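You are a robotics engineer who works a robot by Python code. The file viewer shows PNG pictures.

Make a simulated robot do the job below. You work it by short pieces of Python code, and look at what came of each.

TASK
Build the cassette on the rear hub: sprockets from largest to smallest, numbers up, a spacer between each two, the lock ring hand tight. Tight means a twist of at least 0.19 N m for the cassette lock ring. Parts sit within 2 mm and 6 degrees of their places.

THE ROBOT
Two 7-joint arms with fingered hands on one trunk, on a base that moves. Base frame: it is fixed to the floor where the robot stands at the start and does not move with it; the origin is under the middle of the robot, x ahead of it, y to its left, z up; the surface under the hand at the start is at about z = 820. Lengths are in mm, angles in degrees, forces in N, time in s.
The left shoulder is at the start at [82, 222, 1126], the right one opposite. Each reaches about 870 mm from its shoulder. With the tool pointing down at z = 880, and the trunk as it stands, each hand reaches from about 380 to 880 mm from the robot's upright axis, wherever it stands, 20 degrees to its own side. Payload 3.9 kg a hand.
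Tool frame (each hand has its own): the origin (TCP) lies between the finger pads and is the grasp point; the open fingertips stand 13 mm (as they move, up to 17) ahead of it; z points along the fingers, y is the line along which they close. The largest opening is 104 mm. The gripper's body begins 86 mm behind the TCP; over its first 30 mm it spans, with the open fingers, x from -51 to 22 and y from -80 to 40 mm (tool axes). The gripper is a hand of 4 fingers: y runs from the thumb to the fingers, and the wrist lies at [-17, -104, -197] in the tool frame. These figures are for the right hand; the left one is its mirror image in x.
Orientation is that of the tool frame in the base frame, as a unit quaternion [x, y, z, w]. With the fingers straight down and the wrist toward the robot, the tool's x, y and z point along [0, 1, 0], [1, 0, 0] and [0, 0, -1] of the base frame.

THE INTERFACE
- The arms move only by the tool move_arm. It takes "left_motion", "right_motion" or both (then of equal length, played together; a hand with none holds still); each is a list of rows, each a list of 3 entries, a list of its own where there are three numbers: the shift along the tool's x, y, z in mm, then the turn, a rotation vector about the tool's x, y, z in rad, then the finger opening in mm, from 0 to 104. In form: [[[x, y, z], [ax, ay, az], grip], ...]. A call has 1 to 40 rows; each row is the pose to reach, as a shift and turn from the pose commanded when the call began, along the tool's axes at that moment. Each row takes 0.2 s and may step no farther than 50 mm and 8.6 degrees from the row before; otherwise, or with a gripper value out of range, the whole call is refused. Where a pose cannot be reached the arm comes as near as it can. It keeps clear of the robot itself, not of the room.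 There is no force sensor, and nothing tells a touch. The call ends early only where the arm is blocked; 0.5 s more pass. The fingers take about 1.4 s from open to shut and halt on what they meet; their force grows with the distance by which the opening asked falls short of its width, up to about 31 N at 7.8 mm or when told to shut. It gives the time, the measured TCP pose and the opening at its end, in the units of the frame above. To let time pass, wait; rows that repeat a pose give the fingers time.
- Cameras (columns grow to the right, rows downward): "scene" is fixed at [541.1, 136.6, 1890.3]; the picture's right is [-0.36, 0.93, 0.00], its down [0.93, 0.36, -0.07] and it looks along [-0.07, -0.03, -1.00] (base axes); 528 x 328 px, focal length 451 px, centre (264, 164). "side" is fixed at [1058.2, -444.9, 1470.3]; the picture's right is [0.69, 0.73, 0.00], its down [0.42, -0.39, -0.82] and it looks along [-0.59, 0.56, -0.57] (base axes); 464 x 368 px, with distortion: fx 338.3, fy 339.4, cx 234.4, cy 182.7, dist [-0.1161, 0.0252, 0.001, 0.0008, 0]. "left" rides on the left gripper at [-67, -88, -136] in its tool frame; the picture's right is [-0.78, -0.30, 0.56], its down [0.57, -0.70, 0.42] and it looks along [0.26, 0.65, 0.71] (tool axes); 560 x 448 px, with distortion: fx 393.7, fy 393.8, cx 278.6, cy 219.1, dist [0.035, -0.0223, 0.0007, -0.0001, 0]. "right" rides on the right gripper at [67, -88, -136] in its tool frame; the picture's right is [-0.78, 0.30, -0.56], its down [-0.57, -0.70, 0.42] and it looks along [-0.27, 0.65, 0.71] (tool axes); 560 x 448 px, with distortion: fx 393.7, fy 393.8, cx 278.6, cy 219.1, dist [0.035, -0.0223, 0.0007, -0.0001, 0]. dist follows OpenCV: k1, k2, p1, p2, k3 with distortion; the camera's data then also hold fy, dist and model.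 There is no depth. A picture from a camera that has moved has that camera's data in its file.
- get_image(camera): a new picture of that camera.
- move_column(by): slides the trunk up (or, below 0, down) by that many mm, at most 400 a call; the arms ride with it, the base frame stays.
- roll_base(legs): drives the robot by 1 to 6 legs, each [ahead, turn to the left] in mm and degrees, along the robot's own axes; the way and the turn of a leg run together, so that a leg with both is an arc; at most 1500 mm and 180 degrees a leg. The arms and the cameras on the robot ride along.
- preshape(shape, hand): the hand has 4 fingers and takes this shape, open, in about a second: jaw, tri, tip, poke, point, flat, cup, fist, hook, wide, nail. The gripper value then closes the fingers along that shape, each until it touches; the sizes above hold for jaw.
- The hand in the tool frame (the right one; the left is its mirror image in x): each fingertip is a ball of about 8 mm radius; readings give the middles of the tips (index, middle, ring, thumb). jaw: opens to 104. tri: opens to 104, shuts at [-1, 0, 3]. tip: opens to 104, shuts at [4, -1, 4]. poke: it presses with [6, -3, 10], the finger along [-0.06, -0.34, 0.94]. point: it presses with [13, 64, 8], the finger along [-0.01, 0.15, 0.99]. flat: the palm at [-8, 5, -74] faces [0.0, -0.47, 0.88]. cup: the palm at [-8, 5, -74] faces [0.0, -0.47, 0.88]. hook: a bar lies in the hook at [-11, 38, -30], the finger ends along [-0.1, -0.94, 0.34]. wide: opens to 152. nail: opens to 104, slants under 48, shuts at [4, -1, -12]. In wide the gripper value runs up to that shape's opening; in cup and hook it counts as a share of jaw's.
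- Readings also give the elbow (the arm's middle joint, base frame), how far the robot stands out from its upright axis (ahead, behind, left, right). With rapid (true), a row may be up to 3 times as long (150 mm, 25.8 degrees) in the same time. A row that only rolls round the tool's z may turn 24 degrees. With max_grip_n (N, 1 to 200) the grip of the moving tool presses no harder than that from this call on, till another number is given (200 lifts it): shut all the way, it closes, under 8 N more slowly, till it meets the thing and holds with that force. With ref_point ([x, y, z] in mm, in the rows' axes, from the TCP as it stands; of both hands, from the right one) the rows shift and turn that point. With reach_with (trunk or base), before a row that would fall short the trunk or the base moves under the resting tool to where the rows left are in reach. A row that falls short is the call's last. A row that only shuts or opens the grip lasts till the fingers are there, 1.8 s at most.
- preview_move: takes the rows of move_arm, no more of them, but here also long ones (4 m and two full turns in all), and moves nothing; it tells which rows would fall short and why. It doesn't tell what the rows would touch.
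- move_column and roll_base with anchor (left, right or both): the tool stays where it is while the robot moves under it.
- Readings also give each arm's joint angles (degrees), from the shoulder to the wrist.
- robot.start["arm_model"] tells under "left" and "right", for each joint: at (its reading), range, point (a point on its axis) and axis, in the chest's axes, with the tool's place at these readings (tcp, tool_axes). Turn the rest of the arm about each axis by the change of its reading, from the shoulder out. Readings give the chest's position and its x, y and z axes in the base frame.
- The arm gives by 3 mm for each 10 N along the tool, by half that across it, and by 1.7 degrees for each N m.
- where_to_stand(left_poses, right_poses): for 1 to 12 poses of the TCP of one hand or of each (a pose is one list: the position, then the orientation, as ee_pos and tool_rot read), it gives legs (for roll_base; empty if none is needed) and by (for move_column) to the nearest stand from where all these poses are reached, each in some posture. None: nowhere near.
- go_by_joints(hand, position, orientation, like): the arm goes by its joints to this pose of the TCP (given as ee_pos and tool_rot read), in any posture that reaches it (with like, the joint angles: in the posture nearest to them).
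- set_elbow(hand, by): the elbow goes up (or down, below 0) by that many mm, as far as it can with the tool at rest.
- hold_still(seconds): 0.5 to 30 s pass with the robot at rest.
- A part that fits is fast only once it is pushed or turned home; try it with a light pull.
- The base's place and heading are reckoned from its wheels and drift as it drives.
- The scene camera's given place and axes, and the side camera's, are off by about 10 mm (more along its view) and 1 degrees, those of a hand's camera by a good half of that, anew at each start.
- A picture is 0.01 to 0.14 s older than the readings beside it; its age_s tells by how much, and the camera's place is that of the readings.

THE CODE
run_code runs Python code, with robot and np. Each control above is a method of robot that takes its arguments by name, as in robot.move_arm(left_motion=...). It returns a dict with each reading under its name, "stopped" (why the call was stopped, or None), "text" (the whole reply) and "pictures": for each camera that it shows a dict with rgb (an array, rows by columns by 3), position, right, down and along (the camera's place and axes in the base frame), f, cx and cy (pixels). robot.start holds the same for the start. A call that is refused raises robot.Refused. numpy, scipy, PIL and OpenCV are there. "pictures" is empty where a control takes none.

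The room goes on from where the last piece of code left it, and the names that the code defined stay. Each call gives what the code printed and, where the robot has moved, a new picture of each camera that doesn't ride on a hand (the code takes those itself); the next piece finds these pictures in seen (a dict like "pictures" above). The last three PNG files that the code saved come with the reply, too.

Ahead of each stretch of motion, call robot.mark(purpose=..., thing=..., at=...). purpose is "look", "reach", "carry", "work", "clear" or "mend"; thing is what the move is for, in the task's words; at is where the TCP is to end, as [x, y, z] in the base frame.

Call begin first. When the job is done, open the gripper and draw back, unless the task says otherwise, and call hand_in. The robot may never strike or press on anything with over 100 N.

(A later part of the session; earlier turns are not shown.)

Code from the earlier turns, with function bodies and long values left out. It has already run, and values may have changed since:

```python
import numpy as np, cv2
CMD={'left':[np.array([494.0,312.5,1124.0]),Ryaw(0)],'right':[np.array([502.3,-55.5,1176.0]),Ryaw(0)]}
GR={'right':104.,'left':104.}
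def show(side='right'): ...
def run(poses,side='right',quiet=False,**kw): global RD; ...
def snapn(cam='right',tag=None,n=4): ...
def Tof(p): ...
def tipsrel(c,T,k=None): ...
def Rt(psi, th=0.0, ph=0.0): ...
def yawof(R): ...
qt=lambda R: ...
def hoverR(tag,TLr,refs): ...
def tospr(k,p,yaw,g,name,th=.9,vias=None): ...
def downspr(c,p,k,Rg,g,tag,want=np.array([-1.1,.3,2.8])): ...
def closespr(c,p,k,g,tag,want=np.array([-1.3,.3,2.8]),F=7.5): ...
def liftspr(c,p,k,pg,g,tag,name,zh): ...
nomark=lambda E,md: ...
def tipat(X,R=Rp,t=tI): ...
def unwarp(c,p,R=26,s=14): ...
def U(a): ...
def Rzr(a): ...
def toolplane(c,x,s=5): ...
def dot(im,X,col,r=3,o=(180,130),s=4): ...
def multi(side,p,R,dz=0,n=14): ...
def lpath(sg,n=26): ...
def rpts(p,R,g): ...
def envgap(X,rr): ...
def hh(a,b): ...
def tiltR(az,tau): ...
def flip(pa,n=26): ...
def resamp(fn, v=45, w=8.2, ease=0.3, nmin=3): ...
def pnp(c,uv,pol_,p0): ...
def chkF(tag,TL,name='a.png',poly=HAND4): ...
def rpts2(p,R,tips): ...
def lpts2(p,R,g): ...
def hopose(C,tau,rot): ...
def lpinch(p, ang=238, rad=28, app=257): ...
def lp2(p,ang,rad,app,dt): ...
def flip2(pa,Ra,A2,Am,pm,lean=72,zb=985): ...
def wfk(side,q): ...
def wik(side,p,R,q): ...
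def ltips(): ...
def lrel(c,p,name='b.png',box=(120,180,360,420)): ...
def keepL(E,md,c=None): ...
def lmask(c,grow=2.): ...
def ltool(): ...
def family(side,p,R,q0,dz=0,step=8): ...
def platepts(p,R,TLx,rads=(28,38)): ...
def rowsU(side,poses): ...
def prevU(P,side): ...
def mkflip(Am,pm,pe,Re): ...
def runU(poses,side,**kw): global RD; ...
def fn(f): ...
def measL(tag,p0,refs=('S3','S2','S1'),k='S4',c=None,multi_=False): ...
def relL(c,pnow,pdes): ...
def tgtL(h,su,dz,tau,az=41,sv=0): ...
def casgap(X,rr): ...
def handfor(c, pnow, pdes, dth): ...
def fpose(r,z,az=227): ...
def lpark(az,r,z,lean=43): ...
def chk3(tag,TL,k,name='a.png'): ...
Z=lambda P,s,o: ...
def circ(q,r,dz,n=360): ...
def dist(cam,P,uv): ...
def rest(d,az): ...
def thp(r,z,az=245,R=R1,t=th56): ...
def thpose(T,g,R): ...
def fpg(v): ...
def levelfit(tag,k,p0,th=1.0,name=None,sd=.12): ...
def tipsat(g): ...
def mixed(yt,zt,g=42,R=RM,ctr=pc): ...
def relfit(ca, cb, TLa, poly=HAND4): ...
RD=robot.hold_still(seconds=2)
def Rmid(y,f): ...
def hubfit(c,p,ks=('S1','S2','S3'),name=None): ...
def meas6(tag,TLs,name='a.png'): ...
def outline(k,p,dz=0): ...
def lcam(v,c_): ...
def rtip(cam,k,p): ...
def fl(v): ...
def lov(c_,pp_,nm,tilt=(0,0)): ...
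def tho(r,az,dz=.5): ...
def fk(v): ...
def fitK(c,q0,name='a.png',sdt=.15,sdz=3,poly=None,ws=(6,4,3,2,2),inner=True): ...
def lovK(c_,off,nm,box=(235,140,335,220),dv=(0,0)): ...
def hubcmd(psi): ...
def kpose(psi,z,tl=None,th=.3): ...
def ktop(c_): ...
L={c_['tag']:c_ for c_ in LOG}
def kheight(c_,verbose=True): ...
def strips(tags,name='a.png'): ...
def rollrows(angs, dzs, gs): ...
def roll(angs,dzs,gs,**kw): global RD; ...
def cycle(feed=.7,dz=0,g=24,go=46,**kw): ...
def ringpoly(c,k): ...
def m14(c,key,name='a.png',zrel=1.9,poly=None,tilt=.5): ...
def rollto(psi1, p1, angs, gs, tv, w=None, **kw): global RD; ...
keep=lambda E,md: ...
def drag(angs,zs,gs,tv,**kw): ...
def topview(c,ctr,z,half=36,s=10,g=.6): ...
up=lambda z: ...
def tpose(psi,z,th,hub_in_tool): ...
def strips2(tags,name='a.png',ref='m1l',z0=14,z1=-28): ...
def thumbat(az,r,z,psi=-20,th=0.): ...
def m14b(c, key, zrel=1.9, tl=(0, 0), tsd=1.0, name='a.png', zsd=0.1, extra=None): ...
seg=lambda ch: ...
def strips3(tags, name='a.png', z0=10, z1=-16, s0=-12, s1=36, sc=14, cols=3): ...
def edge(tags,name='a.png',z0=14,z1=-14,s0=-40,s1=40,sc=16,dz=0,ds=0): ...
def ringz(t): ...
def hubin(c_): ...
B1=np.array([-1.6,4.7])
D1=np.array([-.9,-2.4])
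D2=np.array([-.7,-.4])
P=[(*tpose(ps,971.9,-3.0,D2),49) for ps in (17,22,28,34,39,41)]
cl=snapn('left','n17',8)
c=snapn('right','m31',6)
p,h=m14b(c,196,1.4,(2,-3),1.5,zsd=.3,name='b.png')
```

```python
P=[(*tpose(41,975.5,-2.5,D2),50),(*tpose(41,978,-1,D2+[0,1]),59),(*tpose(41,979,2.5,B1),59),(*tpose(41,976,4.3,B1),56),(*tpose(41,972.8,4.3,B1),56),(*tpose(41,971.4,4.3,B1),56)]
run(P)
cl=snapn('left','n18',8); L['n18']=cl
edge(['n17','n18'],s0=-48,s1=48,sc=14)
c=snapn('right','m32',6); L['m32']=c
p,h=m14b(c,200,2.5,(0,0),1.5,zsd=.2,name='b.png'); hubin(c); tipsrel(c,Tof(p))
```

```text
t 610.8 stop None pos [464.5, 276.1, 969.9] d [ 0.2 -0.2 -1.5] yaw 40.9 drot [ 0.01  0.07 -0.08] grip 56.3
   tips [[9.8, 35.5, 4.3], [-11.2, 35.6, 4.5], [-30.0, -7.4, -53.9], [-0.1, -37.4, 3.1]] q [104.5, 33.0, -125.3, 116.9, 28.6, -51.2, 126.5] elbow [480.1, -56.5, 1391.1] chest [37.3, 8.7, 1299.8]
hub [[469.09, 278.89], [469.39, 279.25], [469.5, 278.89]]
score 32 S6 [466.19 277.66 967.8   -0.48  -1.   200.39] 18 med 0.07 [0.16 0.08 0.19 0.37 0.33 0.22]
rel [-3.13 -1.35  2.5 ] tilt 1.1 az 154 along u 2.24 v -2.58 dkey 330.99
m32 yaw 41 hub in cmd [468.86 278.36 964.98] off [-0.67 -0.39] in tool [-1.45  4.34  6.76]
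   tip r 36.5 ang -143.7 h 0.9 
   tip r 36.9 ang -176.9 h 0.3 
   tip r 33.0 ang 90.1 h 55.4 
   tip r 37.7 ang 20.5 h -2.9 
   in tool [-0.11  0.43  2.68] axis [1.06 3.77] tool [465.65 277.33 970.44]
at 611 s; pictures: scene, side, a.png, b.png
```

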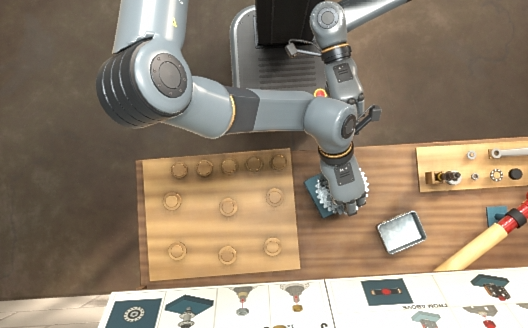

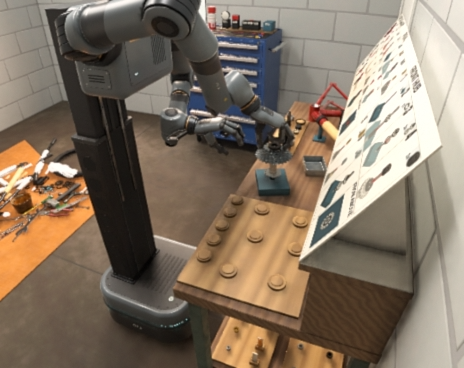

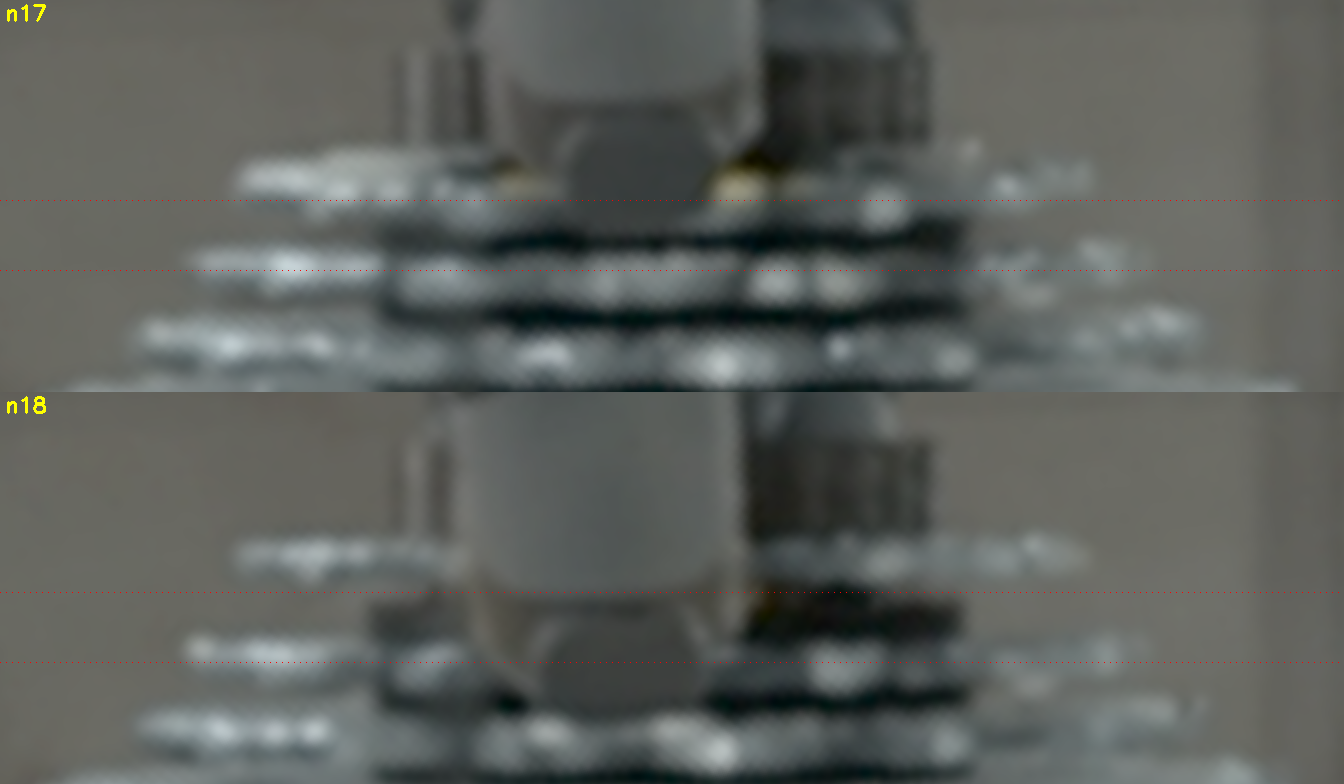

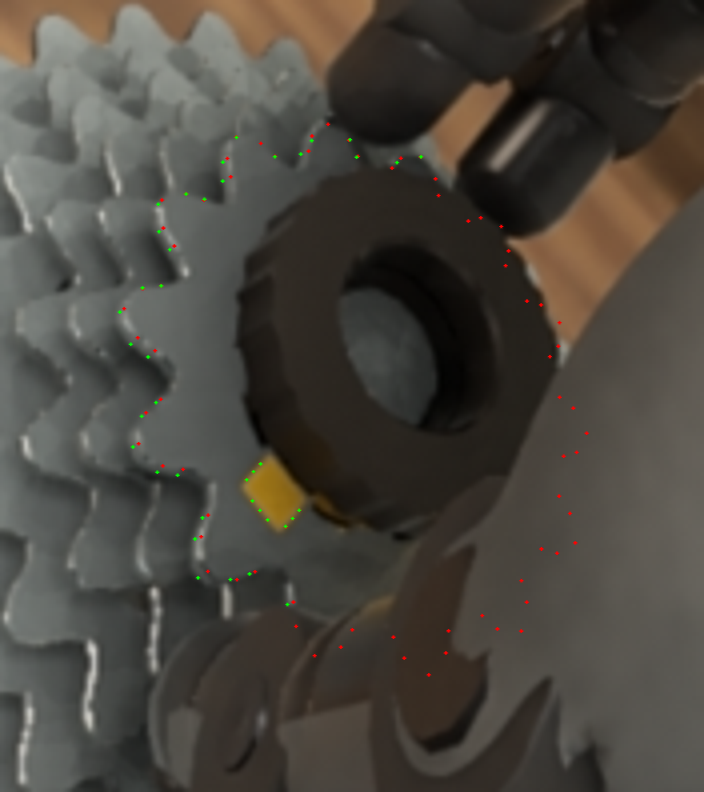

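```python
E1=np.array([-1.4,3.6]); E2=np.array([-1.1,1.0])
P=[(*tpose(41,971.4,4.3,E1),50.7),(*tpose(41,971.7,4.0,E1),50.7),(*tpose(43,972.1,3.6,(E1+E2)/2),50.7),(*tpose(48,972.1,3.4,E2),50.7),(*tpose(55,972.1,3.4,E2),50.7),(*tpose(61,972.1,3.4,E2),50.7),(*tpose(63,972.1,3.4,E2),50.7)]
run(P,max_grip_n=9)
cl=snapn('left','n19',8); L['n19']=cl
edge(['n18','n19'],s0=-48,s1=48,sc=14)
c=snapn('right','m33',6); L['m33']=c
p,h=m14b(c,221,2.6,(0,0),1.,zsd=.2,name='b.png'); hubin(c); tipsrel(c,Tof(p))
```

```text
t 612.6 stop None pos [467.4, 276.2, 973.3] d [-0.2 -1.4  1.2] yaw 63.0 drot [ 0.01 -0.01  0.04] grip 49.8
   tips [[9.3, 31.3, 4.0], [-10.9, 32.7, 3.7], [-29.8, -7.0, -59.4], [1.6, -33.9, 3.2]] q [103.7, 38.9, -128.0, 113.6, 15.9, -31.0, 114.1] elbow [488.9, -88.7, 1397.0] chest [36.4, 8.1, 1301.8]
hub [[469.86, 279.45], [469.88, 279.41], [470.08, 279.27]]
score 24 S6 [469.72 280.3  967.75  -2.02   2.04 217.85] 16 med 0.23 [0.17 0.11 0.19 0.36 0.26 0.16]
rel [-0.22  0.92  2.45] tilt 2.9 az 45 along u 0.49 v -0.81 dkey 348.45
m33 yaw 63 hub in cmd [468.84 278.87 963.39] off [-0.51  0.28] in tool [-0.52  1.21  8.79]
   tip r 30.4 ang -137.3 h 5.1 
   tip r 32.3 ang -174.8 h 5.8 
   tip r 33.1 ang 86.6 h 64.6 
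   tip r 35.9 ang 23.0 h -1.0 
   in tool [0.22 1.92 6.06] axis [-0.84  6.15] tool [468.88 278.17 973.68]
at 613 s; pictures: scene, side, a.png, b.png
```

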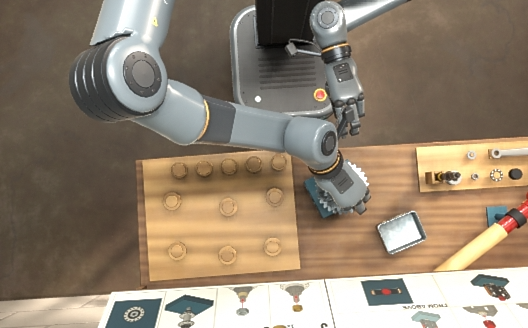

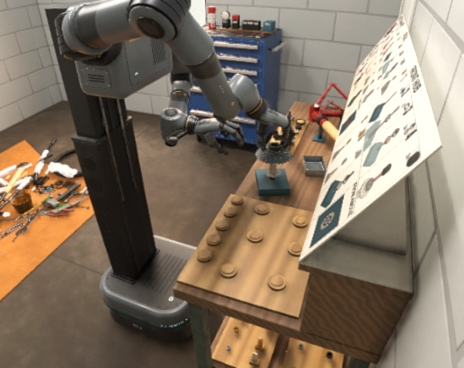

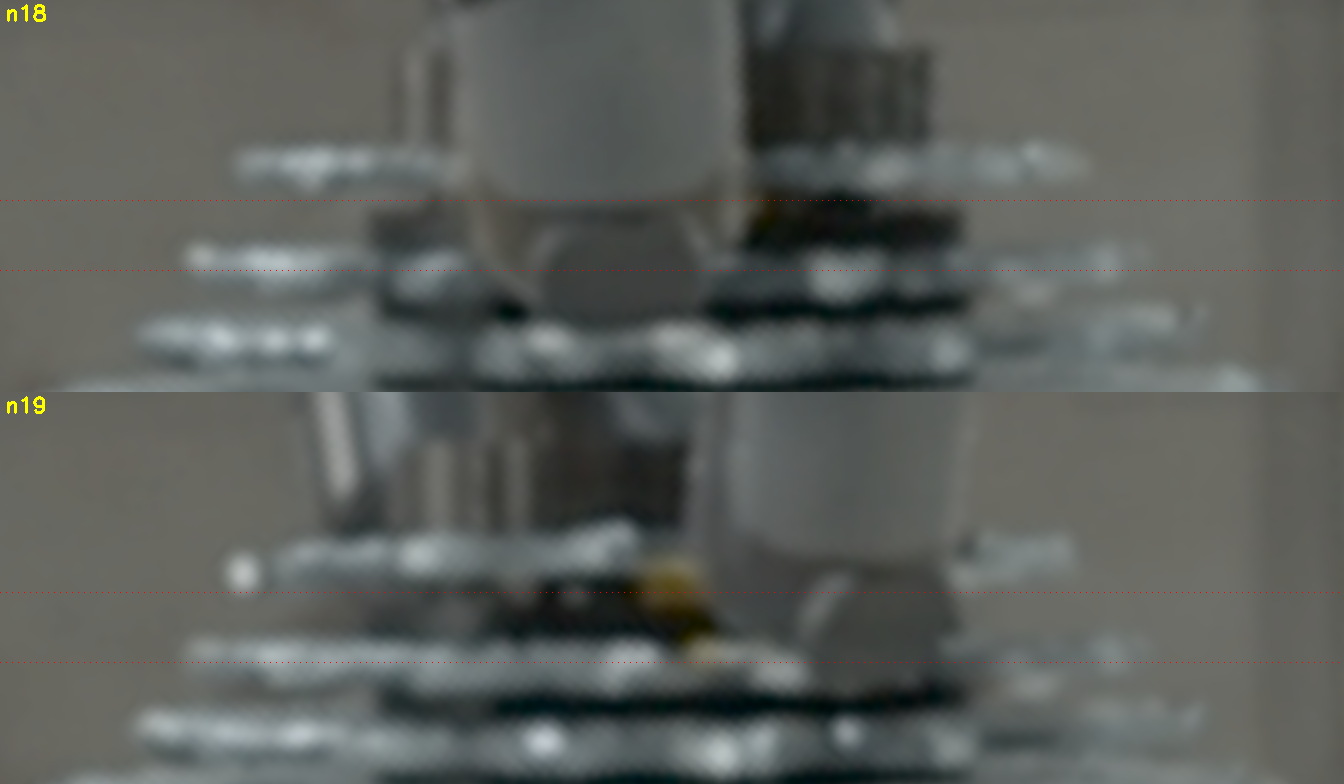

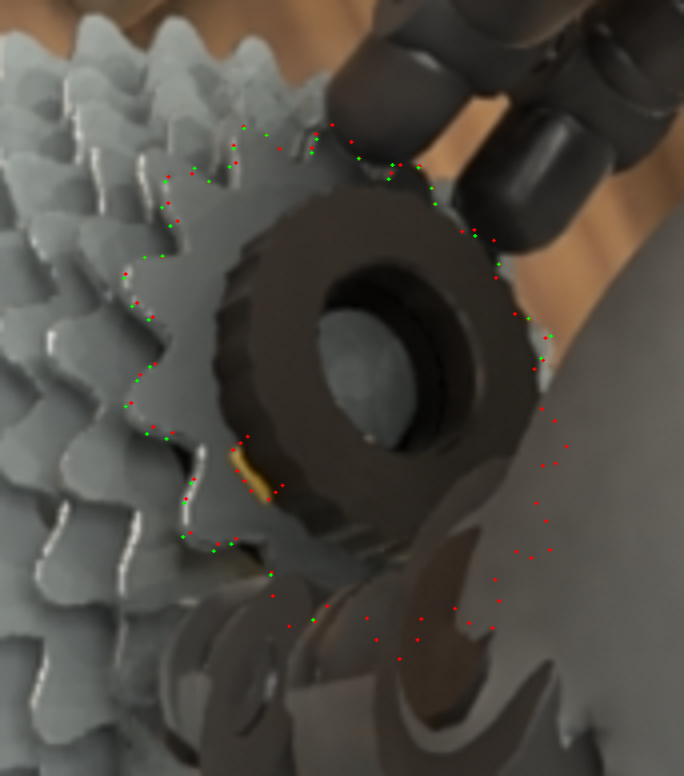

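```python
E3=np.array([-.6,2.2])
P=[(*tpose(66,972.1,3.4,E2),50.7),(*tpose(71,972.1,3.4,E2),50.7),(*tpose(76,972.1,3.4,(E2+E3)/2),50.7),(*tpose(80,972.1,3.4,E3),50.7)]
run(P)
cl=snapn('left','n20',8); L['n20']=cl
edge(['n19','n20'],s0=-48,s1=48,sc=14)
c=snapn('right','m34',6); L['m34']=c
p,h=m14b(c,226,1.9,(-2.5,1),1.,zsd=.2,name='b.png'); hubin(c); tipsrel(c,Tof(p))
```

```text
t 613.9 stop None pos [469.9, 275.7, 973.2] d [ 1.8 -0.   1.1] yaw 79.8 drot [ 0.14 -0.28 -0.22] grip 50.8
   tips [[10.1, 32.5, 4.4], [-10.9, 32.7, 3.7], [-29.6, -7.2, -54.6], [0.0, -32.9, 3.1]] q [101.1, 42.3, -127.4, 108.9, 7.6, -15.2, 104.5] elbow [492.4, -105.2, 1387.5] chest [36.8, 8.4, 1301.8]
hub [[469.6, 278.62], [469.39, 278.97], [469.61, 278.88]]
score 31 S6 [469.57 279.45 967.26  -2.39   2.02 218.23] 16 med 0.10 [0.13 0.15 0.18 0.3  0.24 0.14]
rel [0.04 0.62 1.96] tilt 3.1 az 50 along u 0.50 v -0.37 dkey 348.83
m34 yaw 80 hub in cmd [467.56 278.37 963.61] off [-1.65 -0.11] in tool [1.01 2.01 8.63]
   tip r 31.3 ang -122.2 h 4.0 
   tip r 32.6 ang -160.4 h 5.4 
   tip r 33.5 ang 103.3 h 59.4 
   tip r 35.1 ang 44.3 h -1.7 
   in tool [1.54 2.11 5.31] axis [-1.68  6.38] tool [470.65 276.77 972.43]
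at 614 s; pictures: scene, side, a.png, b.png
```

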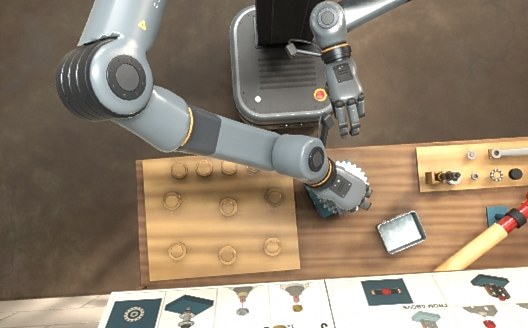

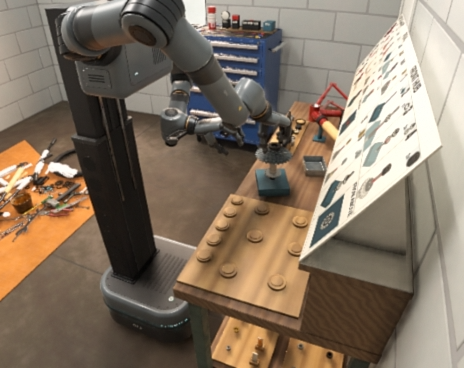

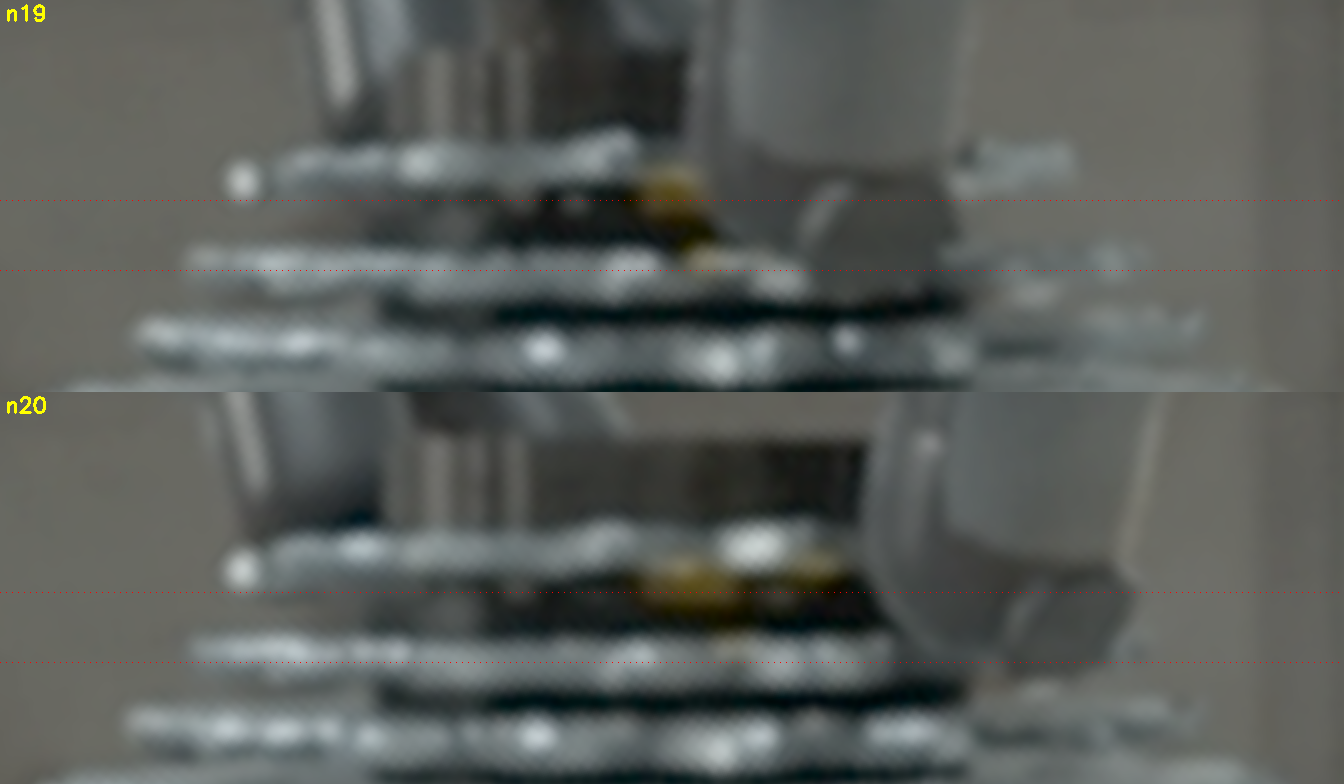

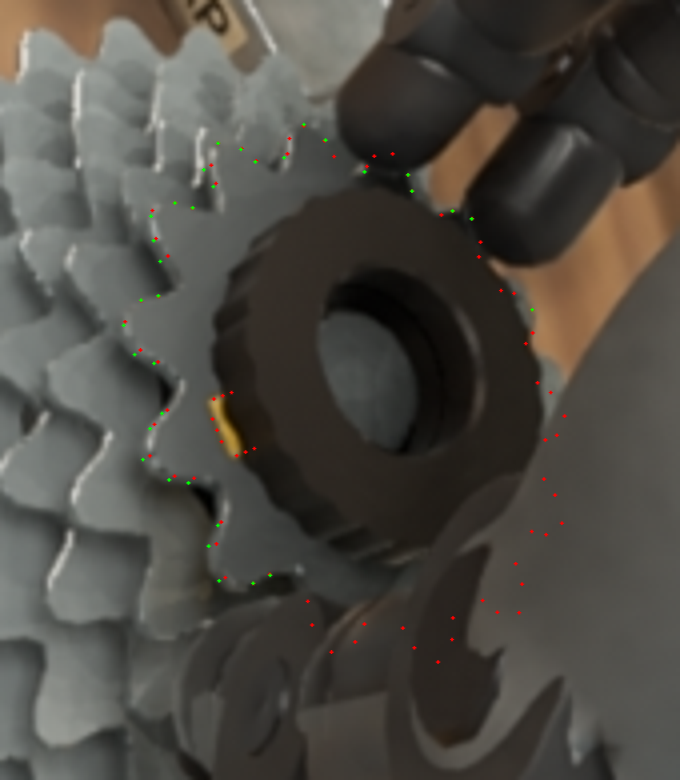

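```python
C1=np.array([-.8,-3.0])
P=[(*tpose(80,975,3.4,E3),58),(*tpose(76,979,2,E2),59),(*tpose(68,979.5,0,(E2+C1)/2),59),(*tpose(60,979,-1.5,C1),57),(*tpose(54,977.5,-2,C1),56),(*tpose(52,974.5,-2,C1),56),(*tpose(52,972.2,-2,C1),56),(*tpose(52,971.6,-2,C1),56)]
run(P)
cl=snapn('left','n21',8); L['n21']=cl
edge(['n20','n21'],s0=-48,s1=48,sc=14)
c=snapn('right','m35',6); L['m35']=c
p,h=m14b(c,218,2.6,(0,0),1.,zsd=.2,name='b.png'); hubin(c); tipsrel(c,Tof(p))
```

```text
t 615.7 stop None pos [471.1, 280.1, 971.2] d [ 0.2 -1.8 -0.4] yaw 52.0 drot [-0.37  0.17  0.04] grip 57.4
   tips [[9.6, 36.3, 3.7], [-10.7, 36.3, 4.3], [-29.9, -7.7, -54.0], [0.3, -38.3, 2.7]] q [111.7, 31.5, -131.0, 112.9, 33.8, -32.6, 118.0] elbow [466.1, -46.7, 1421.3] chest [37.2, 8.0, 1297.9]
hub [[469.41, 279.4], [469.45, 279.39], [469.76, 279.1]]
score 37 S6 [469.96 280.89 967.8    0.81  -0.81 217.59] 26 med 0.17 [0.13 0.05 0.17 0.28 0.22 0.1 ]
rel [0.42 1.6  2.5 ] tilt 1.1 az 225 along u -1.43 v 0.83 dkey 348.19
m35 yaw 52 hub in cmd [469.39 279.78 964.55] off [-0.05  1.11] in tool [-0.08 -2.32  7.14]
   tip r 38.9 ang -152.7 h -2.6 
   tip r 39.7 ang 177.3 h -3.3 
   tip r 31.2 ang 99.7 h 57.4 
   tip r 36.5 ang 15.4 h 2.8 
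   in tool [ 0.93 -1.74  3.32] axis [ 0.28 -3.38] tool [471.85 281.79 971.05]
at 616 s; pictures: scene, side, a.png, b.png
```

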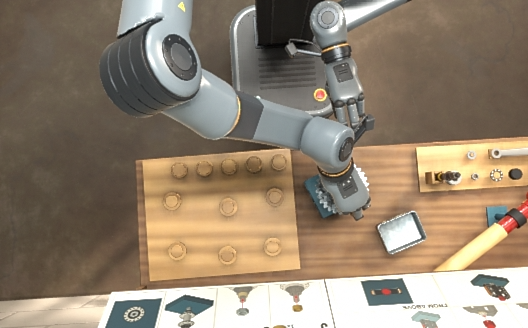

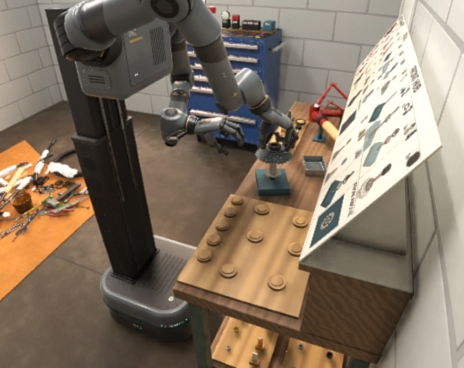

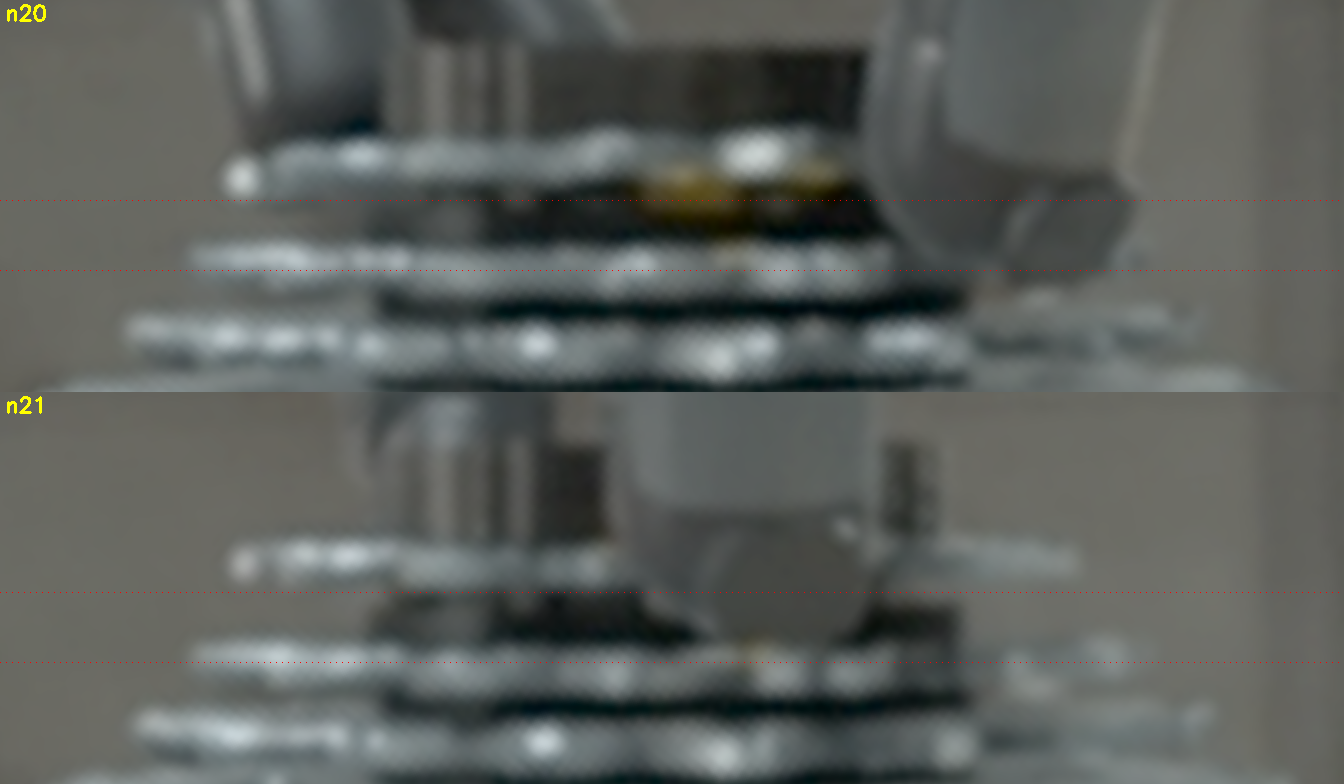

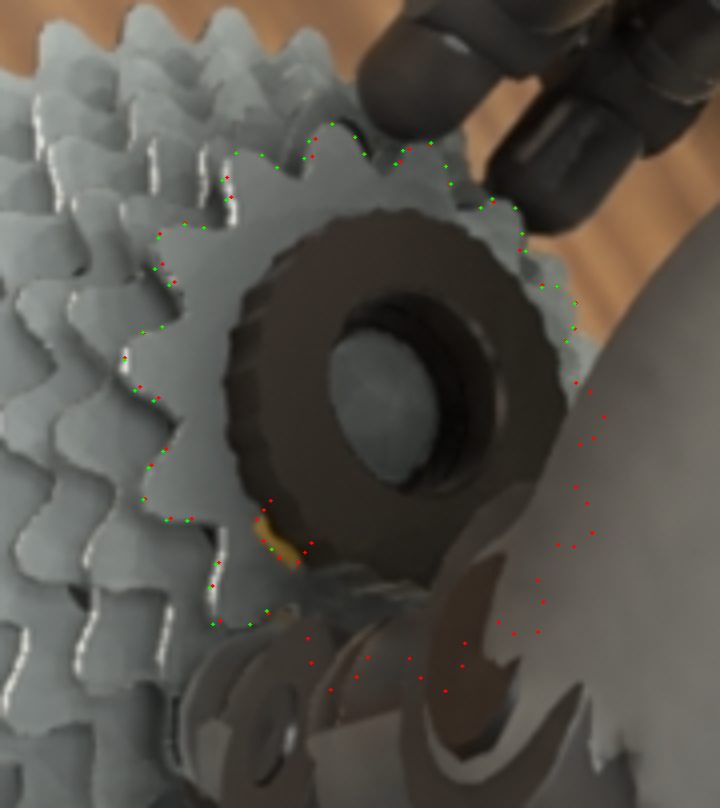

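```python
F1=np.array([-.8,-1.5])
P=[(*tpose(52,971.6,-2,F1),50.7),(*tpose(52,971.6,-1.8,F1),50.7),(*tpose(55,971.7,-1.5,F1),50.7),(*tpose(60,971.7,-1.5,F1),50.7),(*tpose(64,971.7,-1.5,F1),50.7),(*tpose(65,971.7,-1.5,F1),50.7)]
run(P,max_grip_n=8)
cl=snapn('left','n22',8); L['n22']=cl
edge(['n21','n22'],s0=-48,s1=48,sc=14)
c=snapn('right','m36',6); L['m36']=c
p,h=m14b(c,228,2.5,(0,0),1.,zsd=.2,name='b.png'); hubin(c); tipsrel(c,Tof(p))
```

```text
t 617.4 stop None pos [470.7, 279.2, 972.4] d [ 1.3 -1.4  0.7] yaw 64.9 drot [ 0.09 -0.   -0.07] grip 50.3
   tips [[10.3, 32.6, 3.7], [-11.1, 32.6, 4.4], [-30.2, -5.8, -62.3], [-0.2, -34.2, 3.1]] q [109.7, 34.9, -131.5, 111.4, 25.2, -24.0, 110.7] elbow [473.1, -66.5, 1415.4] chest [37.2, 8.0, 1297.9]
hub [[469.45, 278.56], [469.47, 278.6], [469.73, 278.13]]
score 38 S6 [468.56 278.56 967.65   2.88  -1.86 228.24] 28 med 0.18 [0.11 0.07 0.18 0.27 0.29 0.12]
rel [-0.99  0.14  2.35] tilt 3.4 az 237 along u 0.42 v 0.91 dkey 358.84
m36 yaw 65 hub in cmd [468.77 279.23 963.55] off [-0.56  0.65] in tool [-0.02 -1.25  8.18]
   tip r 36.0 ang -148.6 h -1.8 
   tip r 36.9 ang 177.2 h -2.7 
   tip r 32.2 ang 110.6 h 66.8 
   tip r 31.7 ang 19.5 h 4.3 
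   in tool [ 1.27 -2.25  4.73] axis [ 0.54 -4.84] tool [470.71 280.17 972.31]
at 617 s; pictures: scene, side, a.png, b.png
```

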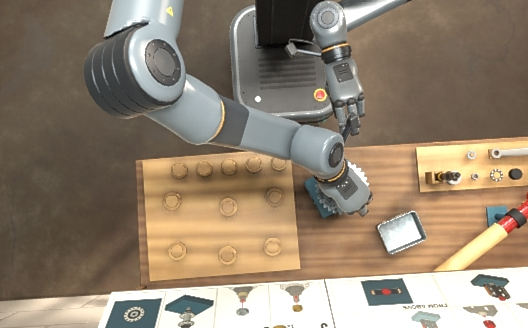

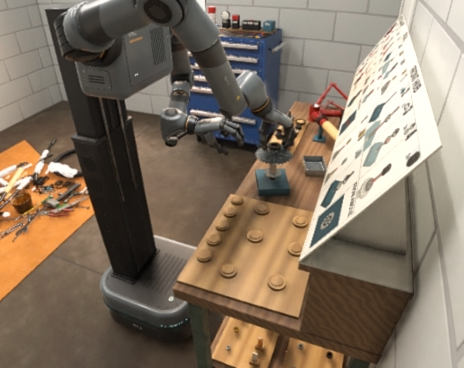

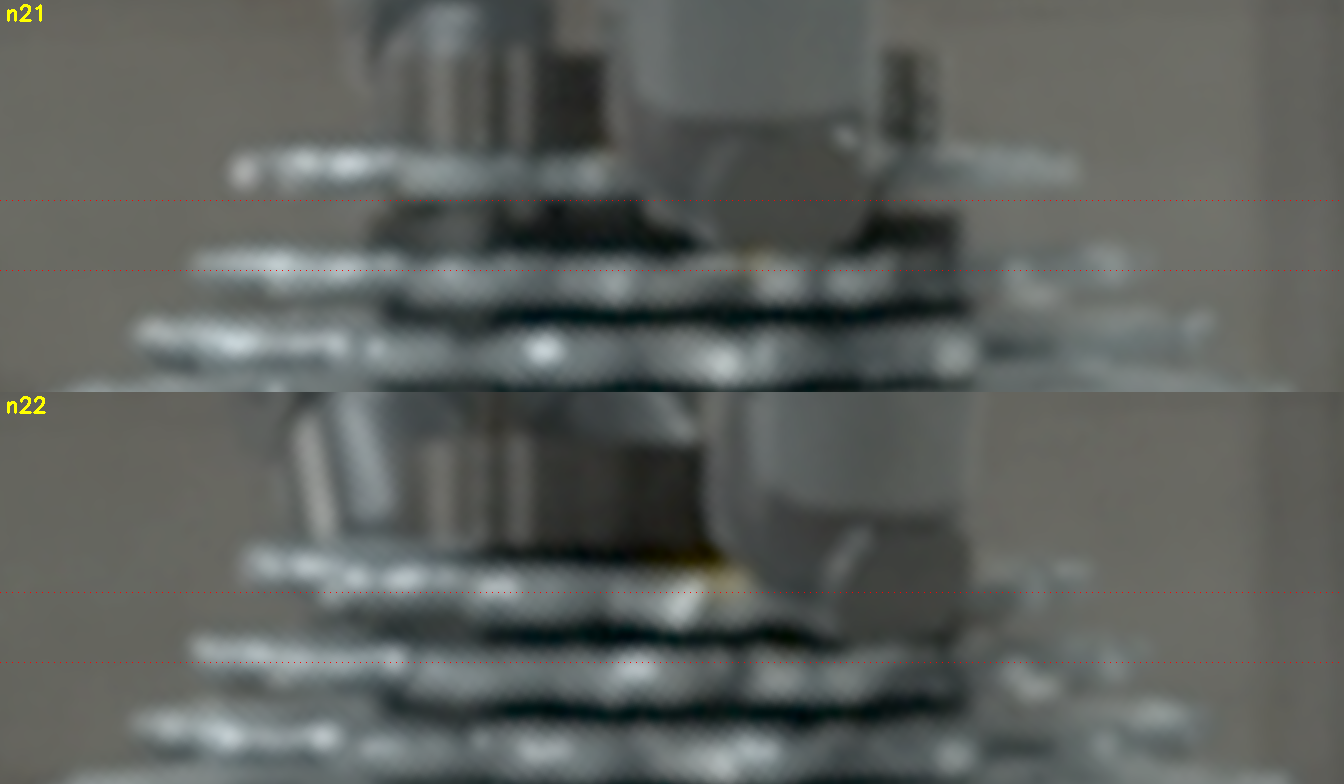

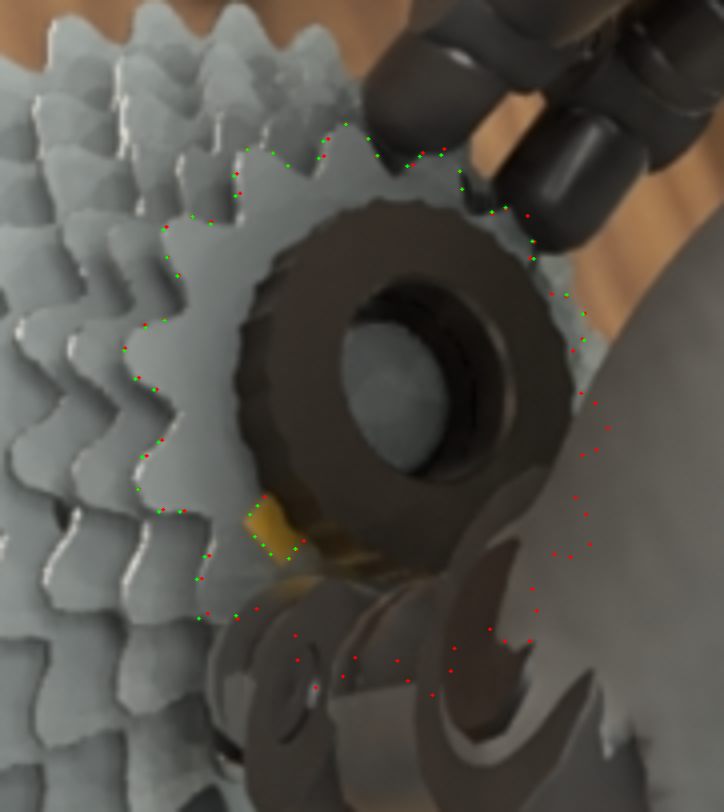

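```python
P=[(*tpose(65,974.5,-2,F1+[0,-.5]),54),(*tpose(66,977.5,-1.5,F1),58),(*tpose(70,982,-.5,np.array([-1.2,.5])),58)]
run(P)
cl=snapn('left','n23',8); L['n23']=cl
edge(['n3','n23'],s0=-48,s1=48,sc=14); ringz('n23')
c=snapn('right','m37',6); L['m37']=c
p,h=m14b(c,229,.7,(0,0),1.,zsd=.2,name='b.png'); hubin(c)
```

```text
t 618.6 stop None pos [468.1, 276.6, 979.5] d [ 0.1 -2.  -2.5] yaw 70.1 drot [-0.   -0.2   0.08] grip 57.0
   tips [[9.8, 36.9, 3.9], [-11.0, 37.4, 3.6], [-29.9, -7.0, -54.0], [-0.2, -38.6, 3.0]] q [109.4, 37.4, -131.1, 112.0, 21.6, -21.2, 107.9] elbow [478.2, -79.1, 1418.4] chest [37.4, 8.5, 1297.9]
n23 ring top 10.55 [ -8.47 -13.85] over the stack 10.76
hub [[468.5, 278.55], [468.66, 278.83], [468.68, 279.04]]
score 38 S6 [468.1  279.   965.85  -0.2    0.83 228.18] 22 med 0.13 [0.12 0.08 0.18 0.25 0.32 0.14]
rel [-0.52  0.19  0.55] tilt 0.9 az 14 along u -0.46 v -0.31 dkey 358.78
m37 yaw 70 hub in cmd [468.9  279.13 965.89] off [-0.39  0.58] in tool [-0.64  0.95 16.11]
at 619 s; pictures: scene, side, a.png, b.png
```

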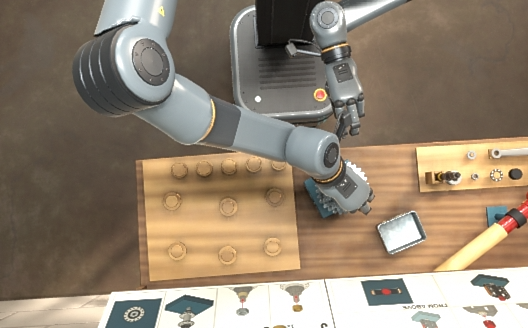

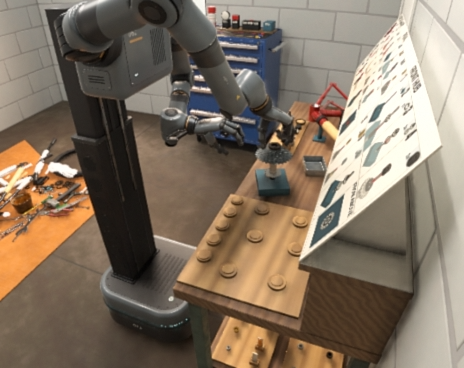

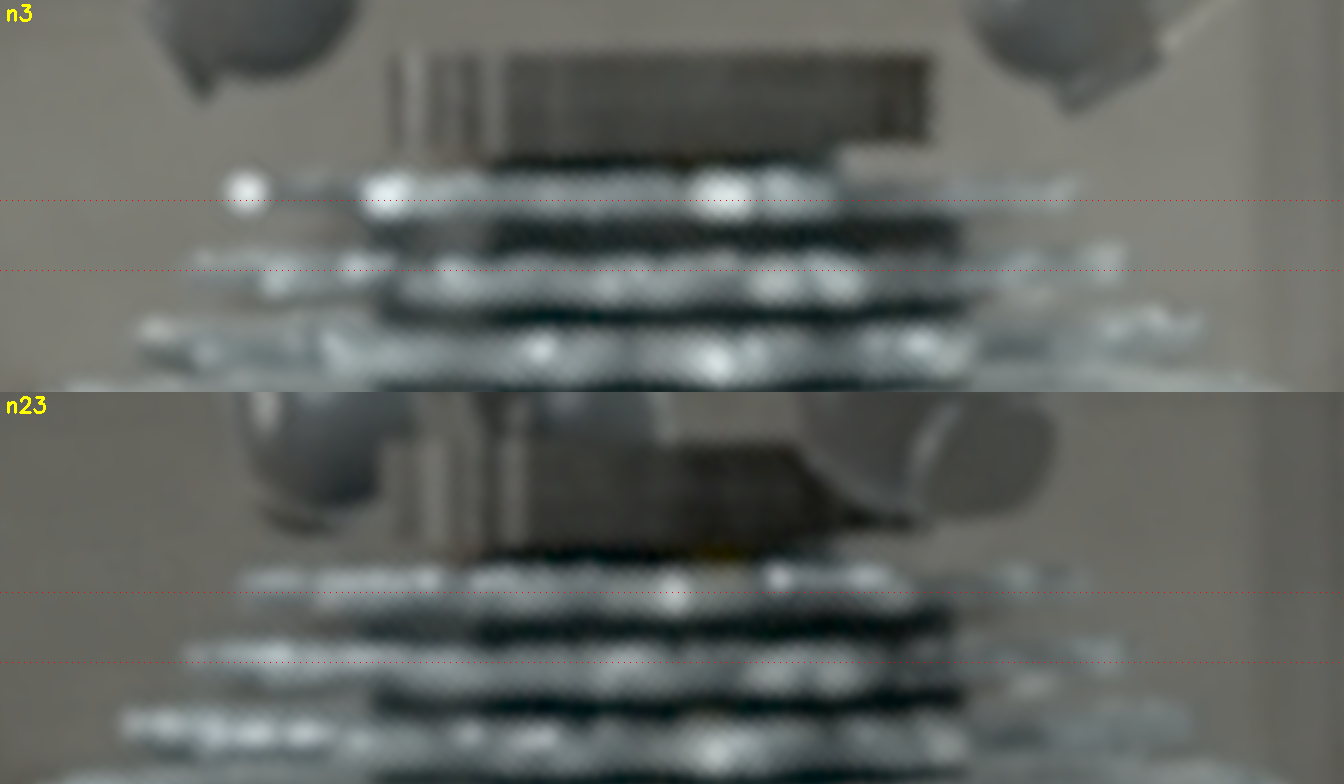

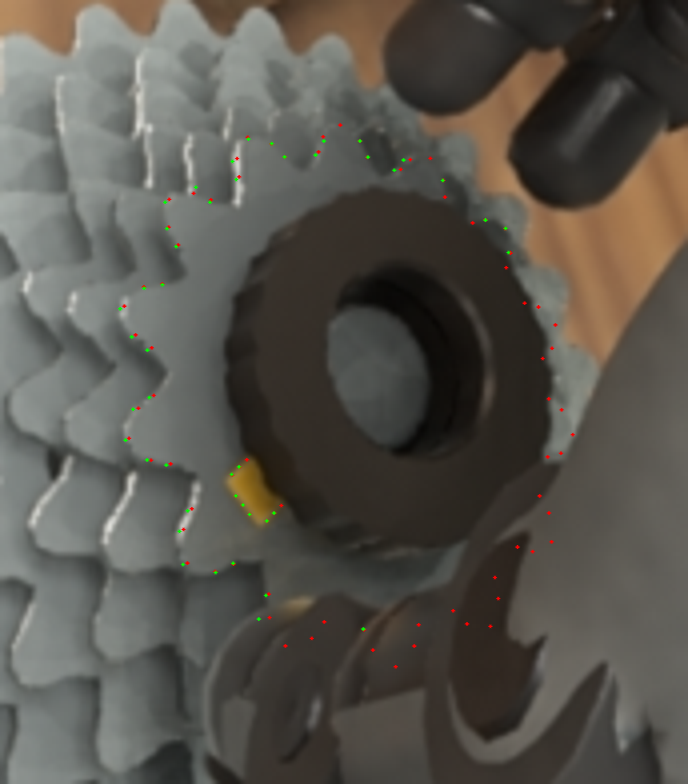

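```python
PVc=np.array([469.7,278.7,0]); TVc=np.array([-2.0,1.15,0])
def cpose(psi,z):
    R=Rt(psi,0); p=PVc-R@TVc; p[2]=z; return p,R
robot.mark(purpose='work',thing='lock ring',at=[470,281,980])
p1,R1=cpose(135,985.5)
P=[(*cpose(74,985,),48),(*cpose(82,985.5),36)]
run0=CMD['right']
# swing up to the start of the stroke, closing on the way
angs=np.array([3,11,26,43,56,63,65.]); rollto(135,p1,angs,[52,42,32,30,30,30,30],TVc,np.r_[.8,np.ones(6)])
def rrows(seq,**kw):
    # seq: (yaw, z, grip); rolls about the ring's axis
    global RD
    p0,R0=CMD['right']; y0=yawof(R0)
    rows=[[[0.,0.,float(p0[2]-z)],[0.,0.,-float(np.radians(a-y0))],float(g)] for a,z,g in seq]
    RD=robot.move_arm(right_motion=rows,ref_point=[float(x) for x in TVc],**kw)
    CMD['right']=list(cpose(seq[-1][0],seq[-1][1])); GR['right']=seq[-1][2]
    if RD['stopped'] or 'short' in RD['text']: print('!!',RD['text'])
    show('right')
prof=np.array([4,14,30,50,71,92,113,134,152,167,177,180.])
rrows([(135,982.5,30),(135,980.6,30)]+[(135-a,980.6,30) for a in prof],max_grip_n=200)
cl=snapn('left','n24',8); L['n24']=cl
edge(['n23','n24'],s0=-48,s1=48,sc=14); ringz('n24')
```

```text
shift [ 0.47 -0.5  -3.49]
t 620.5 stop None pos [470.0, 276.0, 984.4] d [ 0.9 -0.5 -1.1] yaw 135.2 drot [0.02 0.02 0.18] grip 29.3
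   tips [[9.3, 21.6, 2.8], [-11.3, 23.1, 3.9], [-29.9, -7.0, -54.0], [0.5, -23.7, 1.9]] q [104.7, 31.7, -132.2, 83.1, 4.9, 39.2, 71.7] elbow [479.4, -52.1, 1386.4] chest [37.4, 7.9, 1297.9]
t 623.8 stop None pos [471.5, 280.0, 983.2] d [ 1.2 -0.9  2.6] yaw -44.9 drot [-0.26  0.02  0.13] grip 28.8
   tips [[8.7, 20.9, 4.5], [-11.4, 22.8, 2.9], [-29.8, -5.6, -60.4], [-0.7, -21.2, 2.1]] q [105.7, 9.9, -109.3, 87.6, 96.0, -88.5, 163.8] elbow [423.8, 45.7, 1368.5] chest [36.3, 9.0, 1297.0]
n24 ring top 9.96 [ -8.67 -14.02] over the stack 10.36
at 624 s; pictures: scene, side, a.png
```

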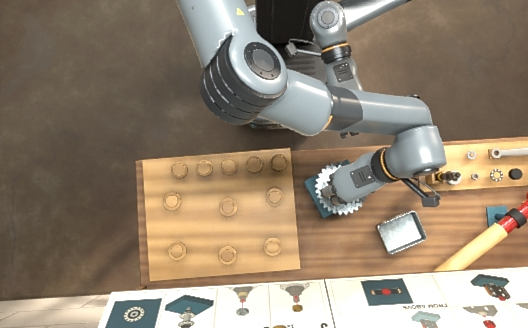

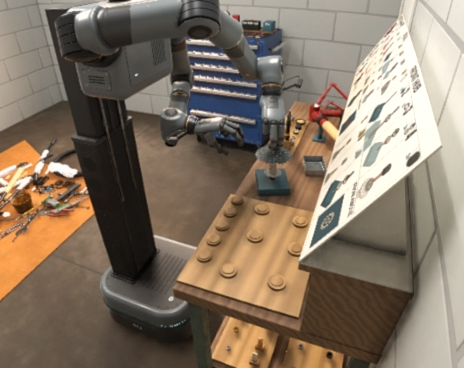

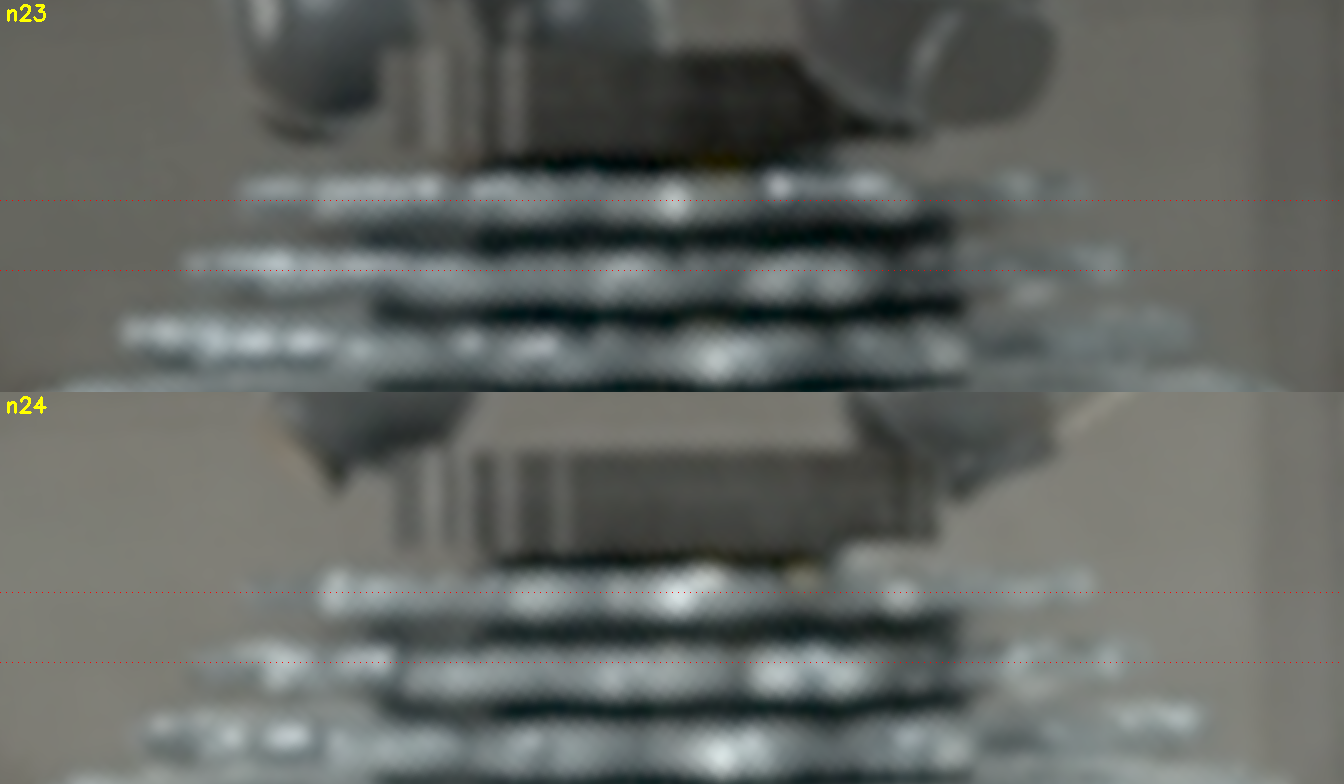

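```python
rprof=np.array([5,18,38,60,82,104,126,147,164,175,180.])
def cyc(zhi,zlo,g=30):
    rrows([(-45,zhi,g)]+[(-45+a,zhi,g) for a in rprof]+[(135,zlo,g)]+[(135-a,zlo,g) for a in prof])
for i,(zh,zl) in enumerate(((985.2,980.2),(984.8,979.8),(984.4,979.4))):
    cyc(zh,zl); t='n%d'%(25+i); L[t]=snapn('left',t,8); ringz(t)
edge(['n25','n26','n27'],s0=-48,s1=48,sc=14)
```

```text
t 629.2 stop None pos [471.8, 280.8, 981.4] d [ 1.5 -0.1  1.2] yaw -45.0 drot [-0.66  0.1   0.03] grip 28.3
   tips [[9.1, 21.6, 3.8], [-11.3, 23.3, 3.9], [-29.7, -6.9, -54.1], [-0.6, -23.5, 2.3]] q [104.2, 9.8, -108.5, 86.6, 94.8, -89.7, 163.2] elbow [426.1, 48.0, 1362.3] chest [37.6, 8.0, 1298.7]
n25 ring top 9.45 [ -8.72 -14.16] over the stack 9.94
t 634.6 stop None pos [471.8, 280.9, 980.3] d [ 1.5 -0.   0.5] yaw -44.7 drot [-0.13  0.32  0.28] grip 30.5
   tips [[9.3, 22.7, 3.9], [-10.7, 23.4, 4.6], [-29.7, -6.9, -54.1], [0.9, -24.0, 3.2]] q [102.0, 10.4, -107.2, 86.8, 92.4, -90.6, 163.6] elbow [425.9, 41.2, 1354.4] chest [38.0, 7.4, 1302.5]
n26 ring top 9.16 [ -8.52 -13.91] over the stack 9.43
t 640.1 stop None pos [471.3, 280.7, 980.3] d [ 1.  -0.2  0.9] yaw -44.7 drot [-0.24  0.27  0.28] grip 29.8
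   tips [[9.3, 22.7, 3.9], [-10.7, 23.4, 4.6], [-29.7, -6.9, -54.1], [0.4, -24.0, 3.0]] q [101.2, 10.8, -106.3, 87.0, 91.3, -91.7, 163.7] elbow [431.8, 37.3, 1351.7] chest [37.7, 7.6, 1300.6]
n27 ring top 8.77 [ -8.6  -13.99] over the stack 9.12
at 640 s; pictures: scene, side, a.png
```

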